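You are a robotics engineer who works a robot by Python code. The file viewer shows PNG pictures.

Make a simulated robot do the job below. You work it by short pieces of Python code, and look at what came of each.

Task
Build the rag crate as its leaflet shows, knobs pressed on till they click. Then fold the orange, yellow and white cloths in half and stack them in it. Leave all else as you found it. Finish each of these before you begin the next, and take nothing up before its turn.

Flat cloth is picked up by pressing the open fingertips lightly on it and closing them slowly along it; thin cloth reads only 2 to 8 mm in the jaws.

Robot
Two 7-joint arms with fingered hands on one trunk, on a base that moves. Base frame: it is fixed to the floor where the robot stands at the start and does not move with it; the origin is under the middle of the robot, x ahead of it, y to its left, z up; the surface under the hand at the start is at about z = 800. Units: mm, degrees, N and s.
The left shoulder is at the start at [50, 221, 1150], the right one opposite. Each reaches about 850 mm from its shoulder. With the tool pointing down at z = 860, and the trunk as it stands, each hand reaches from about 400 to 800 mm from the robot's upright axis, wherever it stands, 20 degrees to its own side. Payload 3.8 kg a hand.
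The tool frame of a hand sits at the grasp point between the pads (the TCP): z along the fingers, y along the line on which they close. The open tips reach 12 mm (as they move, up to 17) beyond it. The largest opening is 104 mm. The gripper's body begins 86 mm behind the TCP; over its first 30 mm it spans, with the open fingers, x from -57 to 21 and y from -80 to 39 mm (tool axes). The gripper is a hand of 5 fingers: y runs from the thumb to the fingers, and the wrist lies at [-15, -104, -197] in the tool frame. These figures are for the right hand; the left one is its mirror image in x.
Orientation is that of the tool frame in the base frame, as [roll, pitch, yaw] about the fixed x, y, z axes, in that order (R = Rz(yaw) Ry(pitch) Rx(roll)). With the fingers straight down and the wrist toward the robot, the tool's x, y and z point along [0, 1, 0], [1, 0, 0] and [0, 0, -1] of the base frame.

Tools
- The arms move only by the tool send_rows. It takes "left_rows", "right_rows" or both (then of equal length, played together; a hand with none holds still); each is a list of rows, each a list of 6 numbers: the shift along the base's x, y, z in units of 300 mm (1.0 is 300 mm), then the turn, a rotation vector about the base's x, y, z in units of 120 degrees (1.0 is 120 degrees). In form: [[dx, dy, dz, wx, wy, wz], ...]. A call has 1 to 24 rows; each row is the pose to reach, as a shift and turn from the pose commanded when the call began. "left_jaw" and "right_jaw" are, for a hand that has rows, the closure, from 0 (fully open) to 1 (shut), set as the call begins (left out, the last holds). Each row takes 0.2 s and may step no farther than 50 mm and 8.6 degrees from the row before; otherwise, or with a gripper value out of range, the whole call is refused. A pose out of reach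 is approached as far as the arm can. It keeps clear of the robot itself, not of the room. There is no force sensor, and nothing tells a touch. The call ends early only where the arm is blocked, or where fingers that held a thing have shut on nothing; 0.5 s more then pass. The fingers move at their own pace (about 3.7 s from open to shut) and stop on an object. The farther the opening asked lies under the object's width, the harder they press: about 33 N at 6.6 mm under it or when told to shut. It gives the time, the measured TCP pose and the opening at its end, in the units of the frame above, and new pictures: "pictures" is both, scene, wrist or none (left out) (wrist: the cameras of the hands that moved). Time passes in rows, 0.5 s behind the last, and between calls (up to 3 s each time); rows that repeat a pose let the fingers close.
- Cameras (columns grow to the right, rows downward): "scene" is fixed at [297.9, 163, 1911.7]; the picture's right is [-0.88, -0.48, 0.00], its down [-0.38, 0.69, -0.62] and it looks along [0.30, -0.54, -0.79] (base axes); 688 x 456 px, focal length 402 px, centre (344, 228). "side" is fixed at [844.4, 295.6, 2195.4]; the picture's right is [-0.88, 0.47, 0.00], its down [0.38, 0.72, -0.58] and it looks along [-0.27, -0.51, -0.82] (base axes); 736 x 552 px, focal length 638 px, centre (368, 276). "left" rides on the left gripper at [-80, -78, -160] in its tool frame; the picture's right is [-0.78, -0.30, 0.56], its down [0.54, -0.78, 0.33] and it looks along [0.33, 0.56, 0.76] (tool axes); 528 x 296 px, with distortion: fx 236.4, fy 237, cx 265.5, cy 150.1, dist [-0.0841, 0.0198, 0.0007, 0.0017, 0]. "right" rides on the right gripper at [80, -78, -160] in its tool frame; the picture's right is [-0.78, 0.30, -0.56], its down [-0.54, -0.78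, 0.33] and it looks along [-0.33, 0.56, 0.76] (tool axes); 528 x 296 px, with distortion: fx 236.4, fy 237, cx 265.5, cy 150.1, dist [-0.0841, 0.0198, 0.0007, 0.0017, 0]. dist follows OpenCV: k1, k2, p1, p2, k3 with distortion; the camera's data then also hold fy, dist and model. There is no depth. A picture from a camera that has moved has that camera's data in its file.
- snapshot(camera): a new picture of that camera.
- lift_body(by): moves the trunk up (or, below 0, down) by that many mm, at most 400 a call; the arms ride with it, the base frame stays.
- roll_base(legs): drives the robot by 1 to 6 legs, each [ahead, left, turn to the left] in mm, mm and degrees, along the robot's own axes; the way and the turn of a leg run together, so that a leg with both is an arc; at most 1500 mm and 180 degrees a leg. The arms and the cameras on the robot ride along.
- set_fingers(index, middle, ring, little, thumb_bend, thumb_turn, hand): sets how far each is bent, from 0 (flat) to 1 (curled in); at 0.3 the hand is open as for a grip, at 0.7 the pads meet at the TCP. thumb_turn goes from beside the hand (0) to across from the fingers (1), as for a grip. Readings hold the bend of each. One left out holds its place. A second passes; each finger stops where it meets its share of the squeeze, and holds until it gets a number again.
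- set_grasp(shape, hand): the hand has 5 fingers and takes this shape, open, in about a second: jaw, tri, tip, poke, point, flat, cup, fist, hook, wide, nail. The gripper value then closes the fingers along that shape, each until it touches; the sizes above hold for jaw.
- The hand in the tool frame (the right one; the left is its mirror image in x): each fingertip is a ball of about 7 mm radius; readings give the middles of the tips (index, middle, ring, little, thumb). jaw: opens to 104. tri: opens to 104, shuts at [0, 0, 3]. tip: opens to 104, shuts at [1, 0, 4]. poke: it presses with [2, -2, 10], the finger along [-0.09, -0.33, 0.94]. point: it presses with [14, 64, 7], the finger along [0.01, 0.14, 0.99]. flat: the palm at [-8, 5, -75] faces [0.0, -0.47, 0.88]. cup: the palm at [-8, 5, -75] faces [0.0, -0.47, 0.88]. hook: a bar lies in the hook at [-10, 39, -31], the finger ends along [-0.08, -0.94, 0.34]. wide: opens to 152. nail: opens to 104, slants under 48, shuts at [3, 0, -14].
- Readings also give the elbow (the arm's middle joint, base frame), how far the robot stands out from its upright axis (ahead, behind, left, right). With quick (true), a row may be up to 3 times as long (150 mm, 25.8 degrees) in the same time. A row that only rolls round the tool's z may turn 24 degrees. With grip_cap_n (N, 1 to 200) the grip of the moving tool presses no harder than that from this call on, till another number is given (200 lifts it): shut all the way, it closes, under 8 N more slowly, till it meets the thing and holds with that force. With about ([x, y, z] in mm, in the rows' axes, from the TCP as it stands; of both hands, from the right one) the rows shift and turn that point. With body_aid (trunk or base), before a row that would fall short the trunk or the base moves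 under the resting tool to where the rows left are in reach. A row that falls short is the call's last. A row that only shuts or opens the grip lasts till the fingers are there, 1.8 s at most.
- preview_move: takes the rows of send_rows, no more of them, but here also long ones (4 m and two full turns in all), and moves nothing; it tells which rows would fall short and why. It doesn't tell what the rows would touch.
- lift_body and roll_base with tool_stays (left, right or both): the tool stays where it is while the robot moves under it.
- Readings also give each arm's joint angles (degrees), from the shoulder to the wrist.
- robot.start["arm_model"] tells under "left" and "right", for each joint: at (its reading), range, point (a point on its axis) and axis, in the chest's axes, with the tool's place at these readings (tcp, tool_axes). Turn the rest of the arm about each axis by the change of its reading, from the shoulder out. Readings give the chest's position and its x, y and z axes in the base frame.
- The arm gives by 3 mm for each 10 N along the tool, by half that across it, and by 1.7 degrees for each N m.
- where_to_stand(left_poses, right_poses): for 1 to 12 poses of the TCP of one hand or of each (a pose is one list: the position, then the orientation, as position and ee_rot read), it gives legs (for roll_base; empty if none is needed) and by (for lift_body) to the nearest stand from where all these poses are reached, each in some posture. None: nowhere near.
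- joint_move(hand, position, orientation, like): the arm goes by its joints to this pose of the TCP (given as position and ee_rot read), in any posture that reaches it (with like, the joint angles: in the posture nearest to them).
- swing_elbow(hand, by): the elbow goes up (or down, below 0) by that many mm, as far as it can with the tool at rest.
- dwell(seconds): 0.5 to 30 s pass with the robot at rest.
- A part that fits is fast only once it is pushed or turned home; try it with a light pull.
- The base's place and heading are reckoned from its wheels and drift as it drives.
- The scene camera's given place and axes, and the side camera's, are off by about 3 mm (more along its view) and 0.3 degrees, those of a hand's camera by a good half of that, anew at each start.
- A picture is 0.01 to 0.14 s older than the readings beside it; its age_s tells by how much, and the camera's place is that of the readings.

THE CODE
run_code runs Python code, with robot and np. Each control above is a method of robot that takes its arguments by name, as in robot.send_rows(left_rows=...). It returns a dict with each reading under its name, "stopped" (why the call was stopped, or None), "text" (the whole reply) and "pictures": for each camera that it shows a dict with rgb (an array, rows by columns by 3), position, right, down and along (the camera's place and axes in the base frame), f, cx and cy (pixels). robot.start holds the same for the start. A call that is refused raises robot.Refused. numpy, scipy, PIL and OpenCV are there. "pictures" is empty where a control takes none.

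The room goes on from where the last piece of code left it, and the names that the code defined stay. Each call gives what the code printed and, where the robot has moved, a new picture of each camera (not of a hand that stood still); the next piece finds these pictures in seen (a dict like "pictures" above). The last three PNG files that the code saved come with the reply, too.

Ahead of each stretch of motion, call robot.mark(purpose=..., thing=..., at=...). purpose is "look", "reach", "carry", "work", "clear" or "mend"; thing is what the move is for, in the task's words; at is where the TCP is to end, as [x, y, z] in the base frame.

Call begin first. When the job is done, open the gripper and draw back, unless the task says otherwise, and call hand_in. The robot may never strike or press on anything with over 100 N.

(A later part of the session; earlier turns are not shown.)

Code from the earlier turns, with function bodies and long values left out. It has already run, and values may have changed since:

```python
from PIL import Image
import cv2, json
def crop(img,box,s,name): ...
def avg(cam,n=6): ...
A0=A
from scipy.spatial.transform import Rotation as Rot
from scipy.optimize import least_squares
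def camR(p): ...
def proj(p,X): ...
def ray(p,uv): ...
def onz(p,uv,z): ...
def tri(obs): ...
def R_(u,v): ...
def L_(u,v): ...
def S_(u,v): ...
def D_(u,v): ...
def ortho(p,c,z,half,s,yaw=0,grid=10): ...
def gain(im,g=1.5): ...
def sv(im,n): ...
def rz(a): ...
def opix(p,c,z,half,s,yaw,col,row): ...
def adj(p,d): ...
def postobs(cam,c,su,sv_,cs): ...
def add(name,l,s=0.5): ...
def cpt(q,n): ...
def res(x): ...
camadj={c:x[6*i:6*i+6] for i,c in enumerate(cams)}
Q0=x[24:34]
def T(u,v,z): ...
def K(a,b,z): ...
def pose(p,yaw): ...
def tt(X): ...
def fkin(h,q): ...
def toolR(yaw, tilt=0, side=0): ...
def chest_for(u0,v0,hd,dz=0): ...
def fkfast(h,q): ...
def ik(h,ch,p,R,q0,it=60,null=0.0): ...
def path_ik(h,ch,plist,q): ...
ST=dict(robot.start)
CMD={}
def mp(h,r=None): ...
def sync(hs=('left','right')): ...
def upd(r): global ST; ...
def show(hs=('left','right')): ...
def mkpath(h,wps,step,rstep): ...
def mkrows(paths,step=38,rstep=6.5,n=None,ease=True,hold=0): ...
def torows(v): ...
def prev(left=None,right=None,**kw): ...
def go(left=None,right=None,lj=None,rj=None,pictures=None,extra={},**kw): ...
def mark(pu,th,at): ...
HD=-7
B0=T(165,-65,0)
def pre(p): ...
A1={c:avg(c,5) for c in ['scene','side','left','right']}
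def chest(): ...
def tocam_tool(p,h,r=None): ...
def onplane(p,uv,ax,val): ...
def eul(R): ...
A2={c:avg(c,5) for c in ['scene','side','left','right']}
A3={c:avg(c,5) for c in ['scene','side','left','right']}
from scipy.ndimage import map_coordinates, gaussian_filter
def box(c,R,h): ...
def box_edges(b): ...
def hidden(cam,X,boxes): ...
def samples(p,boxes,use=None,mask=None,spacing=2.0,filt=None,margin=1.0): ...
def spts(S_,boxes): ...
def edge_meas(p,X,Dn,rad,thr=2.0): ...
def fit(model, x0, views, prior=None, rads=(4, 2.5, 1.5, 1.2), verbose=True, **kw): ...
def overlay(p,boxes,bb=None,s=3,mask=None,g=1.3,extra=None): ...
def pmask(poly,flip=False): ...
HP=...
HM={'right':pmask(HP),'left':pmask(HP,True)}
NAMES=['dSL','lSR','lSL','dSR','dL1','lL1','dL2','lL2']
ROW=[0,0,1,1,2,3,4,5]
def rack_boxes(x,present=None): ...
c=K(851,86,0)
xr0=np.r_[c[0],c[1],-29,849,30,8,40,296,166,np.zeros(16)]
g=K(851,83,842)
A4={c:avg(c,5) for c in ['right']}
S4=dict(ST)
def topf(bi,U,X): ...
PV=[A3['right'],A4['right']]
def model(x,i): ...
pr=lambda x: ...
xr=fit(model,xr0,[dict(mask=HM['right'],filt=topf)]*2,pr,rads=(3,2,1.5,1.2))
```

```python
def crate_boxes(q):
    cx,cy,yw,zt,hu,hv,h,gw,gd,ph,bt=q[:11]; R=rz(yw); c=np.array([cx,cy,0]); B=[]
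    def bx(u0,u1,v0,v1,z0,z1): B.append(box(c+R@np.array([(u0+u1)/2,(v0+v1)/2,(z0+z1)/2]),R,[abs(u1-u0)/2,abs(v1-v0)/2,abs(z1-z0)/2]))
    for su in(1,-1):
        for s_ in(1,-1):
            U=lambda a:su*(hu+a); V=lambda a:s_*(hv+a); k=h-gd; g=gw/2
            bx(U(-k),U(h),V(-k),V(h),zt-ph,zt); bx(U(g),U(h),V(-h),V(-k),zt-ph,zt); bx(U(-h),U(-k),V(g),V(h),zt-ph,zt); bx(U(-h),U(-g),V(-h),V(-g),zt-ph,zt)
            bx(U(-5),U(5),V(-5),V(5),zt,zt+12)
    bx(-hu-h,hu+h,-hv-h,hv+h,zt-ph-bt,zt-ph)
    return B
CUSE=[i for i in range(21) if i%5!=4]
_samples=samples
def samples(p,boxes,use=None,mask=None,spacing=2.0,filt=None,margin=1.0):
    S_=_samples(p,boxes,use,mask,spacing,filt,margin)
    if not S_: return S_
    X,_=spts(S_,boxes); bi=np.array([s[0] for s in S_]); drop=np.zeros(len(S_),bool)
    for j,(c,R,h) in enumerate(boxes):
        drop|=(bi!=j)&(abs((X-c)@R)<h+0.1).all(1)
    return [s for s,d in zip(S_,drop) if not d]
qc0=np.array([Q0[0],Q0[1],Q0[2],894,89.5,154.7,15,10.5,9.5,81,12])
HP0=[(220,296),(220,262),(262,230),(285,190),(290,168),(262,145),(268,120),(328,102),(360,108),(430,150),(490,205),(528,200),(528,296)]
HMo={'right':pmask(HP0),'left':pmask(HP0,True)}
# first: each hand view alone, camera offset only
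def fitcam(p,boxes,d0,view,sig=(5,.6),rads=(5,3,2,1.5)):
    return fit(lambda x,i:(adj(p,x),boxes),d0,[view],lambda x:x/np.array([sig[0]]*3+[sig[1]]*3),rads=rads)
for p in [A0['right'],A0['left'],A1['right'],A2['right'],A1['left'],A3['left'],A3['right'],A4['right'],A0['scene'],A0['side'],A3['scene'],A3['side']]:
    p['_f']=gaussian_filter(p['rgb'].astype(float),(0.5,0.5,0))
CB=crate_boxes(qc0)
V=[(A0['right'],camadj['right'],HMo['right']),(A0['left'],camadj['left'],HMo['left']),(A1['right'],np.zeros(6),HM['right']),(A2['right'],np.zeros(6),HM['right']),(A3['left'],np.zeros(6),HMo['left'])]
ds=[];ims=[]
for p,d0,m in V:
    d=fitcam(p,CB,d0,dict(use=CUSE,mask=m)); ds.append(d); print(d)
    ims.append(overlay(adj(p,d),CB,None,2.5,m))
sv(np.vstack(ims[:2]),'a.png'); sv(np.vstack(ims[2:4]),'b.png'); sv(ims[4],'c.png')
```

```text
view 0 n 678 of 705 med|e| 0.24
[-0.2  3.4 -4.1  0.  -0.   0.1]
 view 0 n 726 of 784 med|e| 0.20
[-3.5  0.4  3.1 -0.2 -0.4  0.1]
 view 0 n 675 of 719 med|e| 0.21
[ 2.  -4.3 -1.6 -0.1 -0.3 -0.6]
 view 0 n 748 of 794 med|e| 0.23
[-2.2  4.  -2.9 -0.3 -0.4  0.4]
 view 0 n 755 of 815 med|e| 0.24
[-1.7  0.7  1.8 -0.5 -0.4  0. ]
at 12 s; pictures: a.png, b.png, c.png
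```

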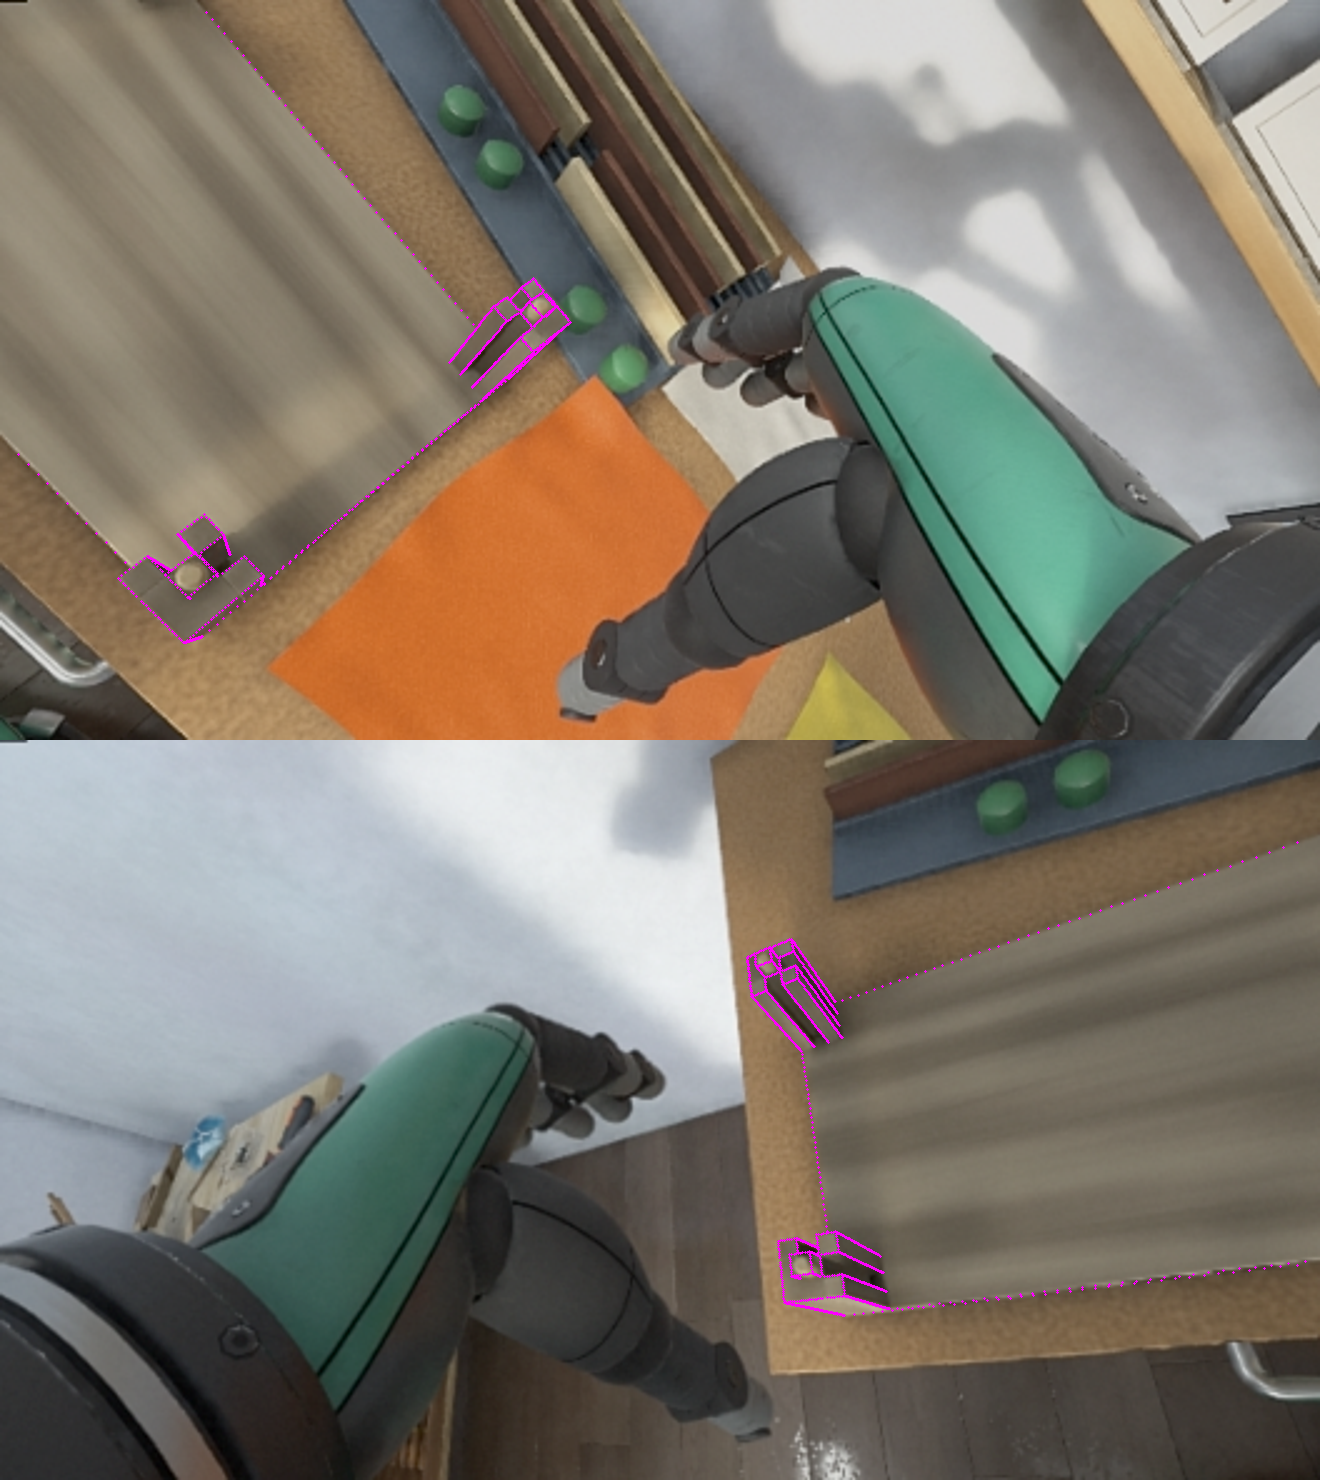

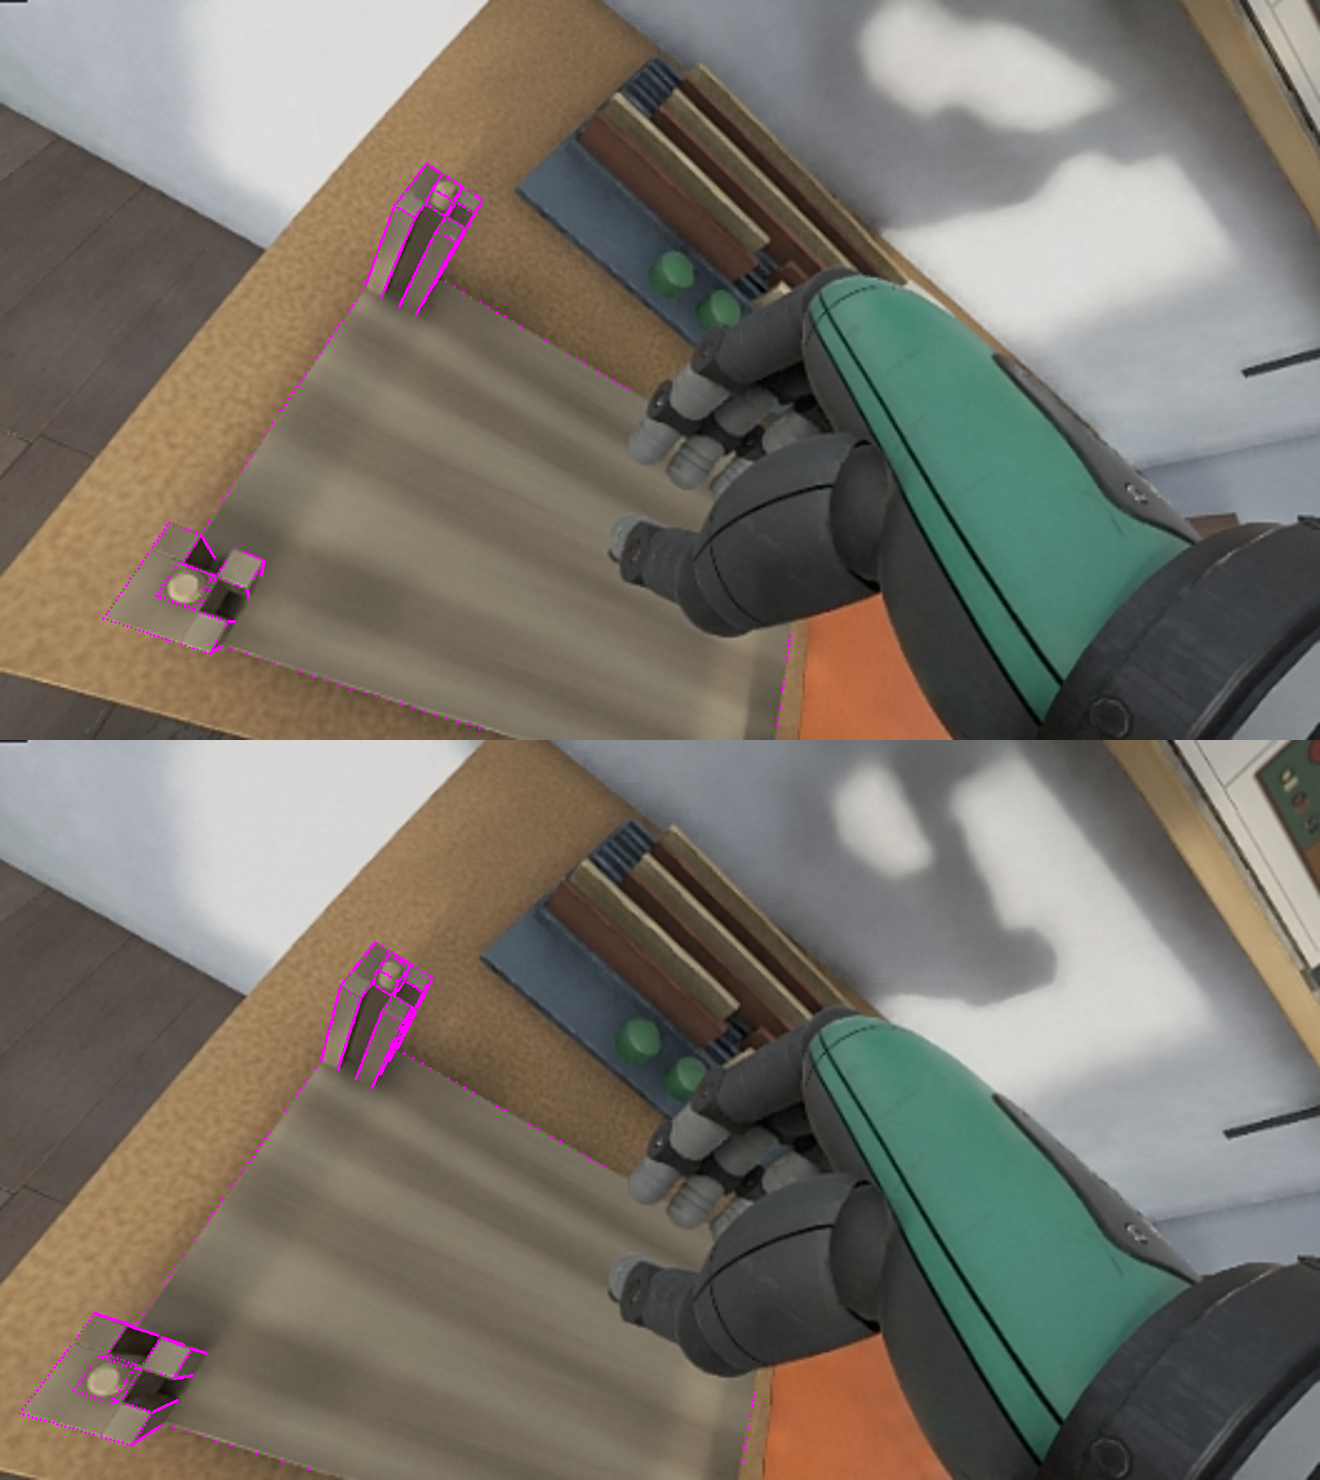

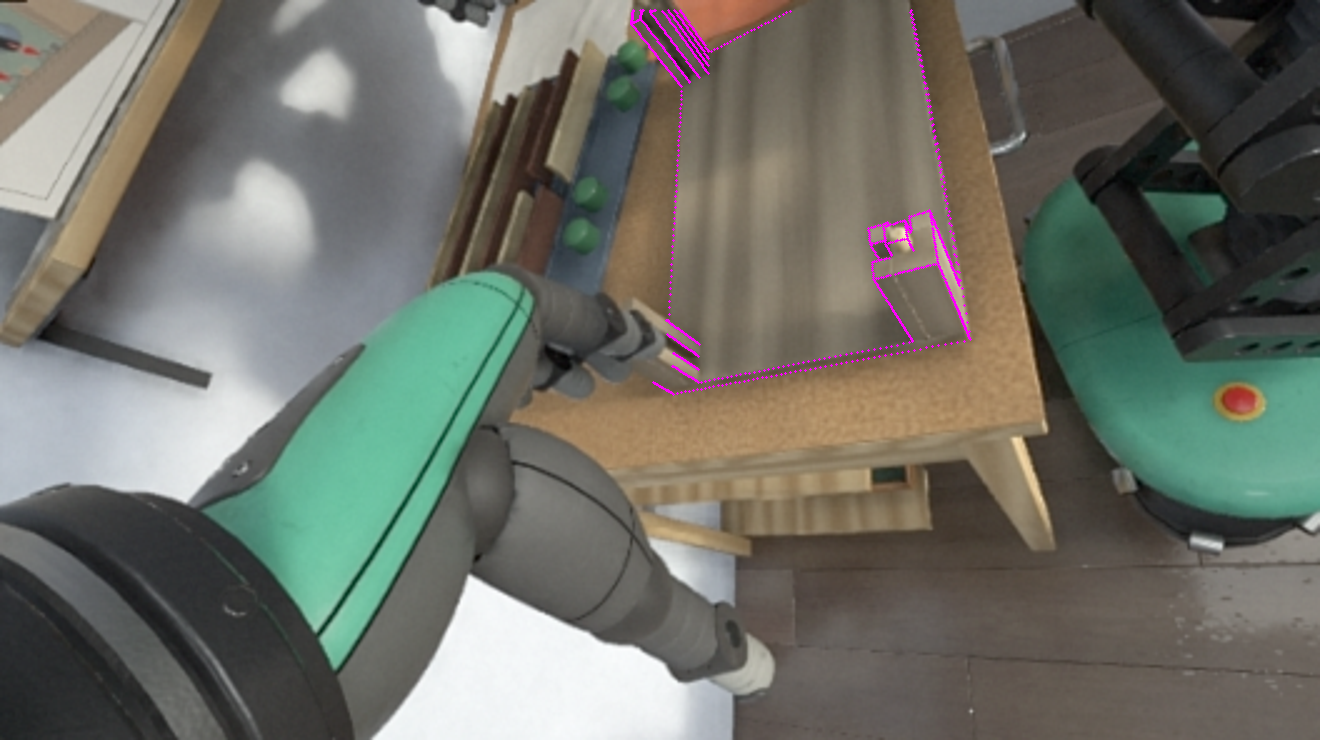

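```python
import time
class SS(list): pass
def spts(S_,boxes):
    if not hasattr(S_,'arr'):
        arr=(np.array([s[0] for s in S_]),np.array([s[1] for s in S_]),np.array([s[2] for s in S_]))
        if isinstance(S_,SS): S_.arr=arr
    else: arr=S_.arr
    bi,U,Dd=arr
    c=np.array([b[0] for b in boxes])[bi]; R=np.array([b[1] for b in boxes])[bi]; h=np.array([b[2] for b in boxes])[bi]
    return c+np.einsum('nij,nj->ni',R,U*h),np.einsum('nij,nj->ni',R,Dd)
def fit(model,x0,views,prior=None,rads=(4,2.5,1.5,1.2),verbose=True,iters=4,**kw):
    x=np.array(x0,float)
    for rad in rads:
        M=[]
        for i,v in enumerate(views):
            p,b=model(x,i); S_=SS(samples(p,b,**v,**kw))
            if not S_: M.append(None); continue
            X,Dn=spts(S_,b); M.append((S_,)+edge_meas(p,X,Dn,rad))
        def f(x):
            r=[]
            for i,m in enumerate(M):
                if m is None: continue
                p,b=model(x,i); X,_=spts(m[0],b); r.append(((proj(p,X)-m[1])*m[2]).sum(1))
            return np.concatenate(r+([np.array(prior(x),float)] if prior else []))
        W=np.concatenate([m[3] for m in M if m is not None]); n=len(W); sc=max(0.35,rad/4)
        r0=f(x); J=np.array([(f(x+0.01*e)-r0)/0.01 for e in np.eye(len(x))]).T; dx=np.zeros(len(x))
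        for k in range(12):
            r=r0+J@dx; w=np.ones(len(r)); w[:n]=0.5*W/sc/np.sqrt(1+(r[:n]/sc)**2)
            Jw=J*w[:,None]; Hs=Jw.T@Jw+1e-6*np.eye(len(x)); dx-=np.linalg.solve(Hs,Jw.T@(r*w))
        x=x+dx
    fit.sd=np.sqrt(np.diag(np.linalg.inv(Hs)))
    if verbose:
        s=''
        for i,m in enumerate(M):
            if m is None: continue
            p,b=model(x,i); X,_=spts(m[0],b); e=((proj(p,X)-m[1])*m[2]).sum(1)[m[3]>0.3]; s+=' v%d n%d/%d e%.2f'%(i,len(e),len(m[3]),np.median(abs(e)) if len(e) else -1)
        print(s)
    return x
def rmask(shape,polys):
    m=np.zeros(shape,np.uint8)
    for P_ in polys: cv2.fillPoly(m,[np.array(P_,np.int32)],1)
    return m>0
mscene=rmask((456,688),[[(300,305),(340,305),(420,290),(420,330),(380,365),(330,372),(295,385),(292,360)]])
mside=rmask((552,736),[[(120,20),(250,110),(272,485),(135,500)],[(375,360),(470,330),(490,430),(440,425),(375,420)]])
xr1=np.r_[K(851,84,0)[:2],-29.1,848.5,30,8,40,295,163.5,np.zeros(16)]
VV=[(A0['right'],ds[0],HMo['right']),(A0['left'],ds[1],HMo['left']),(A1['right'],ds[2],HM['right']),(A2['right'],ds[3],HM['right']),(A3['left'],ds[4],HMo['left']),
    (A2['scene'],camadj['scene'],mscene),(A2['side'],camadj['side'],mside),(A3['right'],np.array([0,2,0,0,0,0.]),HM['right']),(A4['right'],np.array([0,2,0,0,0,0.]),HM['right'])]
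def allb(x): return crate_boxes(x[:11])+rack_boxes(x[11:36])
USE=CUSE+list(range(21,29))
flt=lambda bi,U,X: bi<21 or U[2]>0.2
t0=time.time()
B=allb(np.r_[qc0,xr1]); d1=[]
for p,d0,m in VV:
    d=fit(lambda x,i:(adj(p,x),B),d0,[dict(use=USE,mask=m,filt=flt)],lambda x:x/np.array([4]*3+[.4]*3),rads=(3,2,1.5)); d1.append(d); print(d)
_c={}
def model(x,i):
    k=x[:36].tobytes()
    if k not in _c: _c.clear(); _c[k]=allb(x)
    return adj(VV[i][0],x[36+6*i:42+6*i]),_c[k]
pr=lambda x: np.r_[x[20:28]/0.5,x[28:36]/1.5,(x[17]-40)/1,(x[10]-12)/2,x[36:]/np.tile([3,3,3,.3,.3,.3],len(VV))]
xx=fit(model,np.r_[qc0,xr1,np.concatenate(d1)],[dict(use=USE,mask=v[2],filt=flt) for v in VV],pr,rads=(2,1.5,1.2,1.2))
np.set_printoptions(precision=2)
print('crate',xx[:11]);print('rack',xx[11:20],xx[20:28],xx[28:36]);print(xx[36:].reshape(-1,6)); print(time.time()-t0)
np.set_printoptions(precision=1)
```

```text
v0 n1489/1589 e0.13
[-0.1  2.6 -5.   0.2 -0.   0. ]
 v0 n799/886 e0.22
[-3.5  0.7  3.2 -0.2 -0.3  0. ]
 v0 n1295/1445 e0.19
[ 2.1 -4.8 -1.5  0.  -0.3 -0.7]
 v0 n1272/1445 e0.21
[-2.2  3.5 -2.7 -0.2 -0.4  0.3]
 v0 n1503/1676 e0.22
[-1.5  0.2  1.9 -0.4 -0.5 -0.1]
 v0 n2115/2220 e0.24
[ 1.8  0.7 -2.2 -0.1 -0.1 -0.2]
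 v0 n1606/1653 e0.25
[-2.5  1.1 -4.2 -0.  -0.2 -0.1]
 v0 n1081/1122 e0.12
[-4.2  1.2 -3.3 -0.1 -0.7  0.3]
code19:31: RuntimeWarning: invalid value encountered in cast
  if mask is not None: ok&=~mask[np.clip(uv[:,1].astype(int),0,Hh-1),np.clip(uv[:,0].astype(int),0,W-1)]
 v0 n701/735 e0.23
[-1.9  3.6 -0.2  0.  -0.2  0.3]
 v0 n1486/1594 e0.11 v1 n802/897 e0.17 v2 n1295/1453 e0.17 v3 n1275/1453 e0.17 v4 n1455/1671 e0.18 v5 n2085/2214 e0.19 v6 n1590/1655 e0.19 v7 n1089/1139 e0.07 v8 n692/725 e0.08
crate [ 529.25 -171.69  -18.88  894.65   89.93  154.92   14.86   10.34    8.86   82.63   10.42]
rack [ 787.81 -340.69  -28.98  848.28   30.05    7.81   40.    294.81  164.31] [-0.11  0.03  0.1  -0.01 -0.06  0.13 -0.03 -0.05] [ 0.89 -0.73  0.85 -0.73 -0.06 -0.18  0.21 -0.27]
[[ 0.75  1.44 -3.37  0.16  0.03  0.01]
 [-2.66 -0.86  3.84 -0.16 -0.38 -0.1 ]
 [ 3.01 -5.99 -1.09  0.02 -0.34 -0.73]
 [-0.95  2.31 -1.72 -0.19 -0.38  0.22]
 [-0.24 -0.82  3.25 -0.41 -0.42 -0.02]
 [ 1.91 -0.01 -0.17 -0.14 -0.1  -0.16]
 [-1.96  0.91  0.58 -0.02 -0.24 -0.05]
 [-0.36  1.18 -1.07 -0.24 -0.31  0.25]
 [ 0.51  1.83 -0.24 -0.01 -0.18  0.34]]
20.5443012714386
at 12 s; pictures: none, as the robot has not moved
```

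```python
QC=xx[:11].copy(); XR=xx[11:36].copy(); XR[5]=8; XR[7]=295; XR[8]=164.6
QC[4:11]=[90,155,15,10.4,9,82.6,11]
def told(p,d):
    Rd=Rot.from_rotvec(np.radians(d[3:6])).as_matrix()
    return lambda X: p['position']+(np.array(X)-p['position']-d[:3])@Rd, Rd.T
def yawof(R): return np.degrees(np.arctan2(R[1,0],R[0,0]))
PRESENT=set(NAMES)
def slat_target(p,name,hand,d0=np.zeros(6),xo=8,depth=3,rads=(3,2,1.5,1.2),ov='a.png'):
    B=rack_boxes(XR,PRESENT); use=[i for i in range(8) if NAMES[i] in PRESENT]
    d=fit(lambda x,i:(adj(p,x),B),d0,[dict(use=use,mask=HM[hand],filt=topf)],lambda x:x/np.array([4]*3+[.4]*3),rads=rads)
    f,Rd=told(p,d); b=B[NAMES.index(name)]; top=f(b[0]+[0,0,20]); yw=yawof(Rd@b[1]); print('d',d,'sd',fit.sd,'top',top,'yaw %.2f'%yw)
    if ov: sv(overlay(adj(p,d),B,None,3,HM[hand]),ov)
    return top+rz(yw)@np.array([0,-xo if hand=='right' else xo,-depth]),yw,d
g,yw,dR=slat_target(A4['right'],'dL1','right',xx[-6:],ov=None)
def goto_meas(h,p,R=None):
    # target for the commanded pose so that the measured pose lands on p
    return (p+(CMD[h][0]-mp(h)[0]),R)
mark('reach','first dark long slat',g)
t,R=goto_meas('right',g,toolR(yw))
r=go(right=[(t+[0,0,14],R),(t,R)],step=10); show(('right',))
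A5=avg('right',3)
r=go(right=[(t,R)],rj=1.0,n=1,hold=2,extra=dict(grip_cap_n=20)); show(('right',)); print(ST['right_fingertips'])
A6=avg('right',3)
sv(np.hstack([overlay(A5,[],(180,110,380,290),4),overlay(A6,[],(180,110,380,290),4)]),'a.png')
```

```text
v0 n703/735 e0.20
d [ 0.5  1.8 -0.2  0.  -0.2  0.4] sd [0.3 0.5 0.3 0.1 0.1 0. ] top [ 786.  -342.7  848.4] yaw -29.33
right pos [ 782.6 -349.3  847.3] tab [853.4 -78.5 847.3] rot [179.8, -0.1, 60.6] w 15.6 q [81.3, 27.1, -81.7, 71.5, 40.4, -72.2, 72.9] elb [ 537.6 -326.2 1075. ] cmd-meas [ 0.8 -1.2 -2.8]
t 13.7 base [134.3, -115.0, -7.2] chest [145.4, -118.0, 1154.4] [0.9823, -0.1268, -0.138] [-227.0, 229.0]
right pos [ 782.2 -349.6  847. ] tab [853.1 -78.9 847. ] rot [179.8, -0.1, 60.8] w 1.8 q [81.3, 27.2, -81.7, 71.7, 40.5, -72.2, 72.7] elb [ 538.1 -327.1 1075. ] cmd-meas [ 1.2 -0.9 -2.5]
t 15.2 base [134.3, -115.0, -7.2] chest [145.6, -118.0, 1154.4] [0.9822, -0.1268, -0.1382] [-227.0, 229.0]
[[6.8, 8.6, 3.9], [-11.3, 7.5, 3.6], [-27.7, 6.0, 1.1], [-43.7, 6.2, -11.7], [1.1, -9.0, 3.0]]
at 16 s; pictures: scene, right, side, a.png
```

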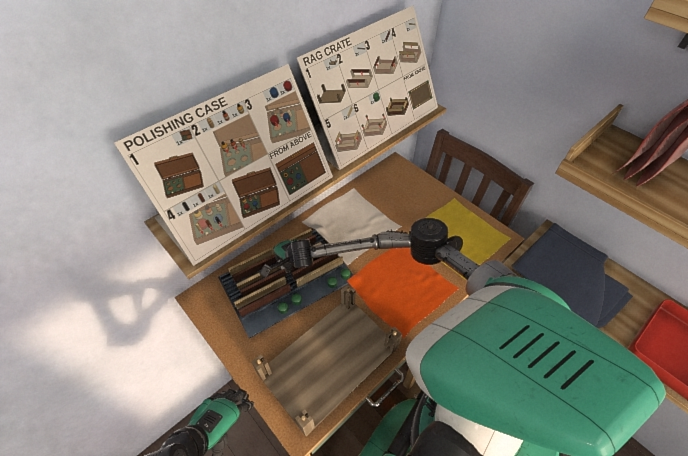

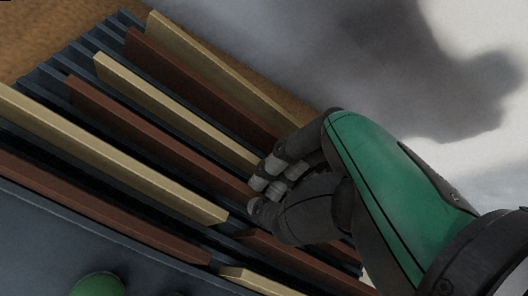

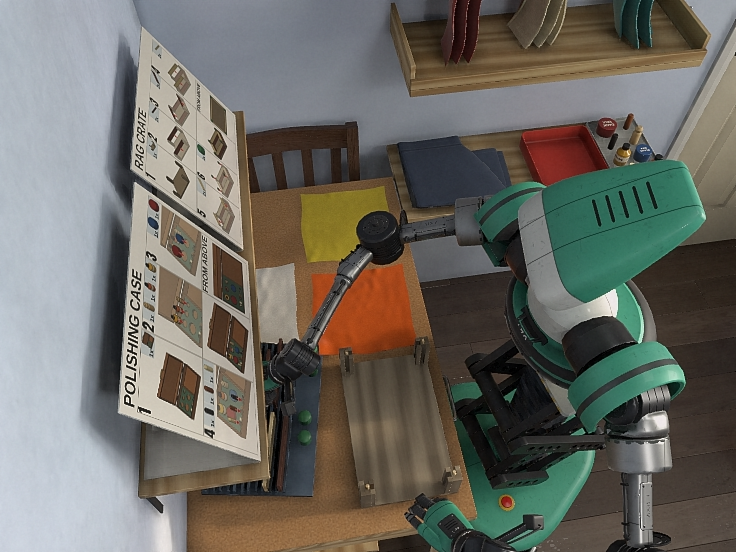

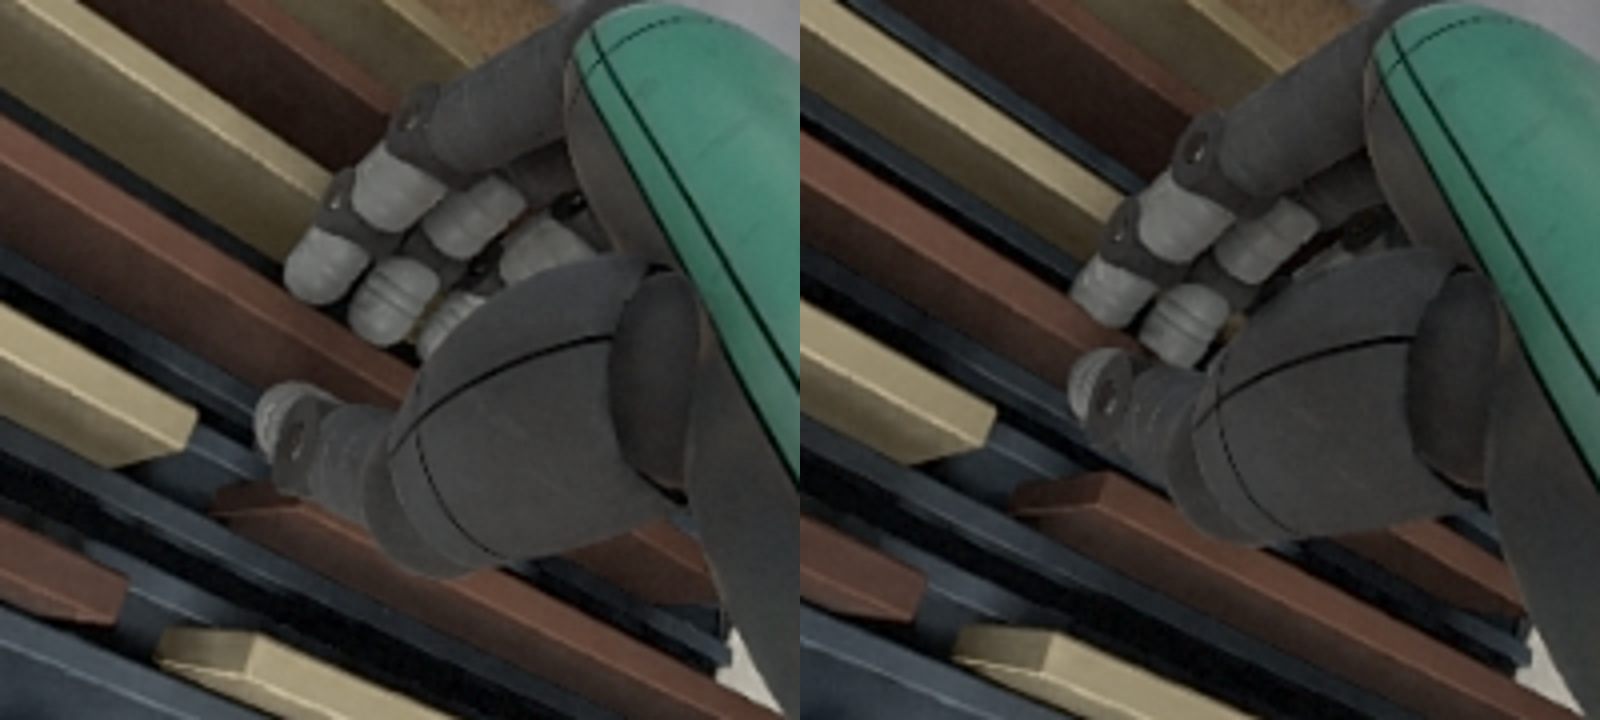

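```python
A6=avg('right',6)
B=rack_boxes(XR)
ims=[]
for p in (A5,A6):
    d=fit(lambda x,i:(adj(p,x),B),dR,[dict(use=[0,1,2,3,6,7],mask=HM['right'],filt=topf)],lambda x:x/np.array([4]*3+[.4]*3),rads=(3,2,1.5,1.2)); print(d)
    ims.append(overlay(adj(p,d),B,(40,0,380,290),4.5,HM['right'],g=1.8))
sv(ims[0],'a.png'); sv(ims[1],'b.png')
pt=tocam_tool(A6,'right')
sv(overlay(pt,[],(235,150,315,230),14,g=2,extra=np.array(ST['right_fingertips'])),'c.png')
print(ST['right_bend'])
```

```text
v0 n460/485 e0.30
[ 0.7  1.8  0.2  0.1 -0.1  0.3]
 v0 n455/487 e0.30
[ 0.7  2.   0.1  0.  -0.1  0.3]
[0.69, 0.69, 0.7, 0.71, 0.69, 1.0]
at 16 s; pictures: a.png, b.png, c.png
```

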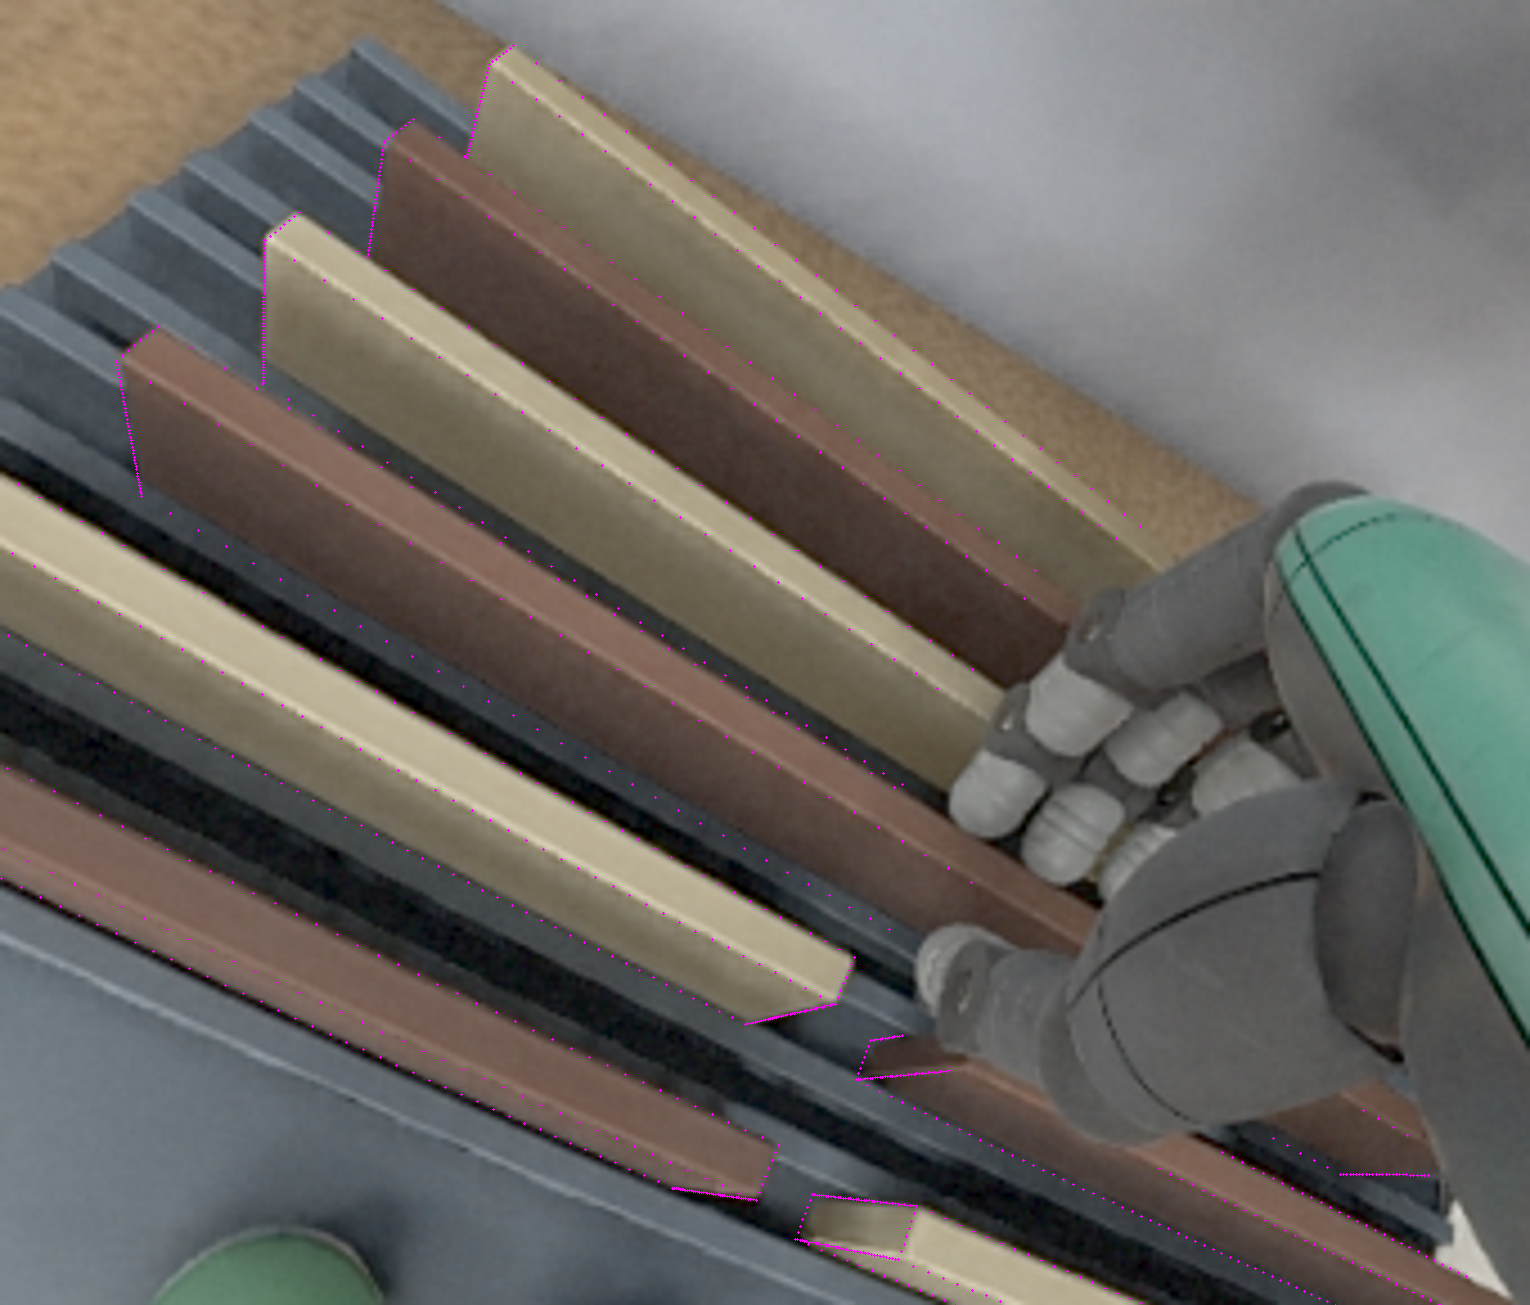

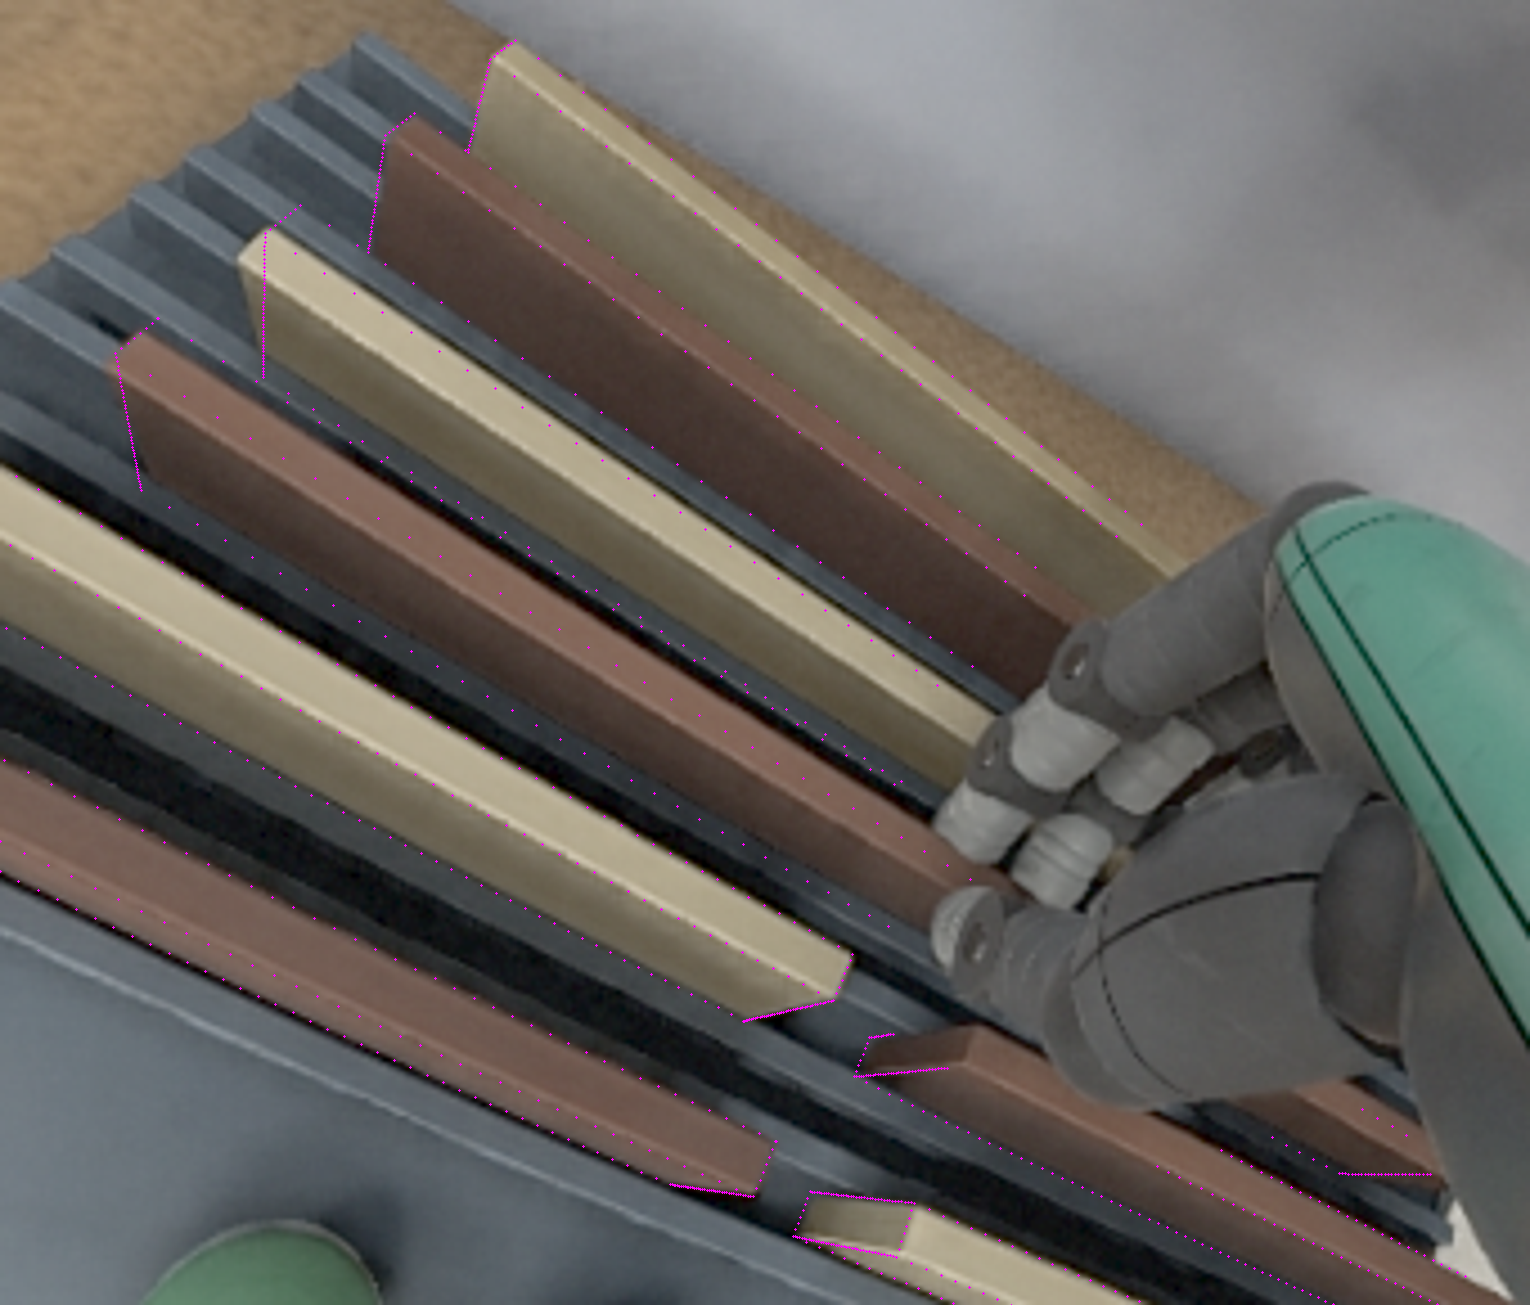

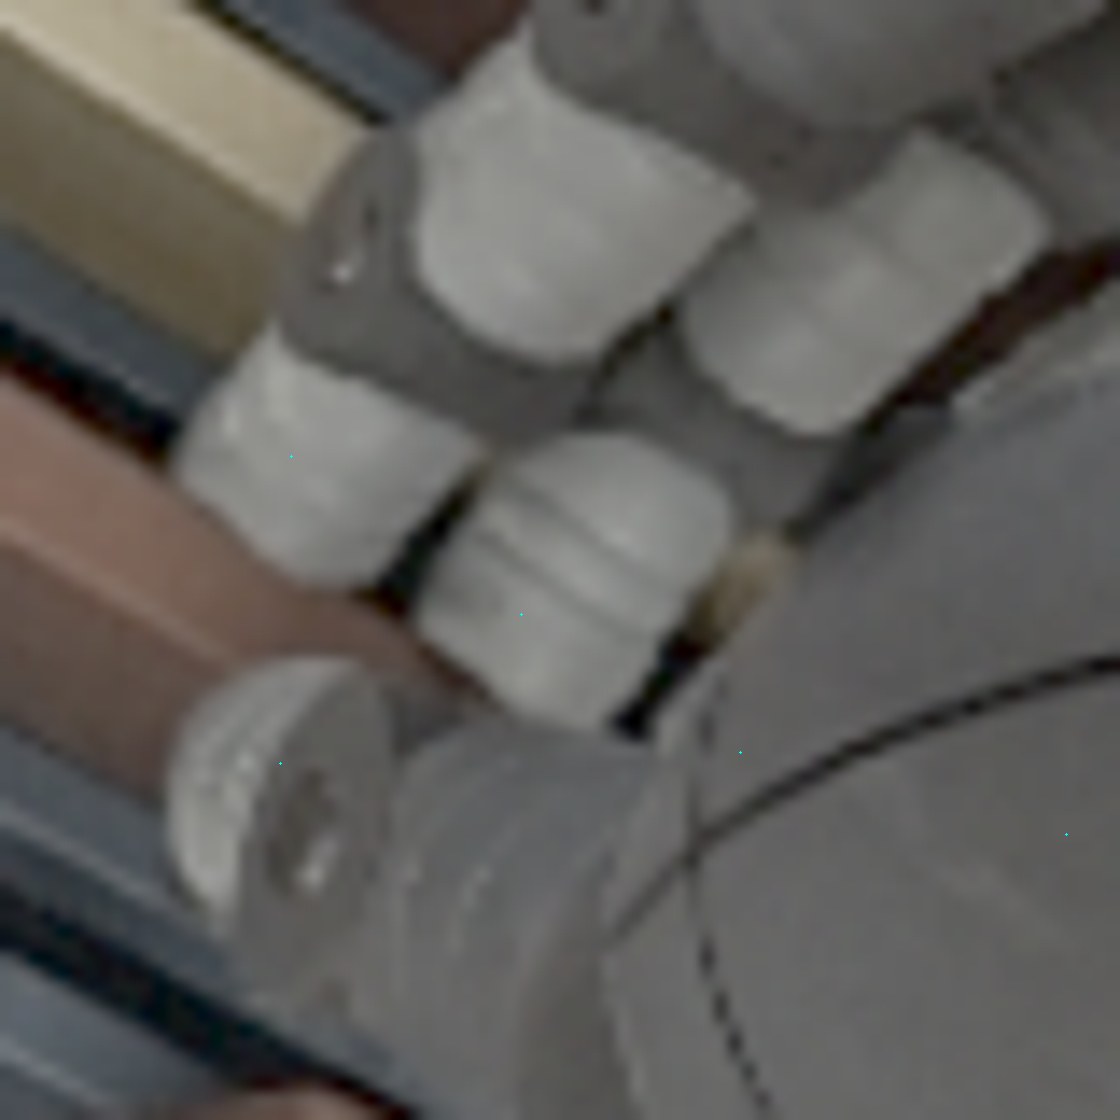

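```python
def balls(p,tips,bb,s,r=7,g=1.8):
    im=overlay(p,[],bb,s,g=g)
    for t in tips:
        t=np.array(t,float); d=t-p['position']; d/=np.linalg.norm(d); a=np.cross(d,[0,0,1]); a/=np.linalg.norm(a); b=np.cross(d,a)
        th=np.linspace(0,2*np.pi,40); 
        for u,v in (proj(p,t+r*(np.outer(np.cos(th),a)+np.outer(np.sin(th),b)))-bb[:2])*s: cv2.circle(im,(int(u),int(v)),1,(255,0,255),-1)
    return im
p0=tocam_tool(A0['right'],'right',robot.start); p4=tocam_tool(A3['right'],'right',dict(right_position=[654.3,-325.8,988.9],right_ee_rot=[180,0,60.6]))
print(p0['position'],p4['position'],pt['position'])
t0=robot.start['right_fingertips']
sv(np.hstack([balls(p0,t0,(258,115,328,175),11),balls(p0,t0,(205,236,275,296),11)]),'a.png')
sv(balls(p4,S4['right_fingertips'],(235,155,315,235),13),'b.png')
# slat pose in tool frame
def slat_box(x,L,H=40):
    R=Rot.from_euler('xyz',x[3:6],degrees=True).as_matrix()
    return box(np.array(x[:3])+R@[0,0,H/2],R,[L/2,4,H/2])   # tool frame: x[:3] is the middle of the top face
for P_,n in ((tocam_tool(A5,'right',dict(right_position=[782.6,-349.3,847.3],right_ee_rot=[179.8,-0.1,60.6])),'A5'),(pt,'A6')):
  for y0,n2 in ((0 if n=='A5' else -3,'dL1'),(30 if n=='A5' else 24,'lL1')):
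    x=fit(lambda x,i:(P_,[slat_box(x,295)]),[8,y0,-1.4,0 if n=='A5' else 5,0,0],[dict(mask=HM['right'],filt=lambda b,U,X:U[2]<0.2 and (n2=='dL1' or U[0]>0))],lambda x:[(x[2]+1.4)/0.5,x[4]/0.2,x[3]/20],rads=(3,2,1.5,1.2)); print(n,n2,x,fit.sd)
```

```text
[  80.6  -77.  -160.1] [  80.6  -77.4 -160.1] [  80.7  -77.1 -160. ]
 v0 n69/83 e0.06
A5 dL1 [ 7.  -0.2 -1.4  5.9 -0.  -0.1] [0.4 0.3 0.5 1.8 0.2 0.1]
 v0 n70/70 e0.09
A5 lL1 [ 6.5 29.6 -1.3  1.4 -0.  -0.1] [0.5 0.4 0.5 1.4 0.2 0.2]
 v0 n72/88 e0.07
A6 dL1 [ 7.7 -3.7 -1.4  1.8 -0.   0.4] [0.4 0.2 0.5 1.6 0.2 0.1]
 v0 n61/70 e0.04
A6 lL1 [ 7.4 23.4 -1.4 -2.5  0.   0. ] [0.4 0.4 0.5 1.9 0.2 0.2]
at 16 s; pictures: a.png, b.png
```

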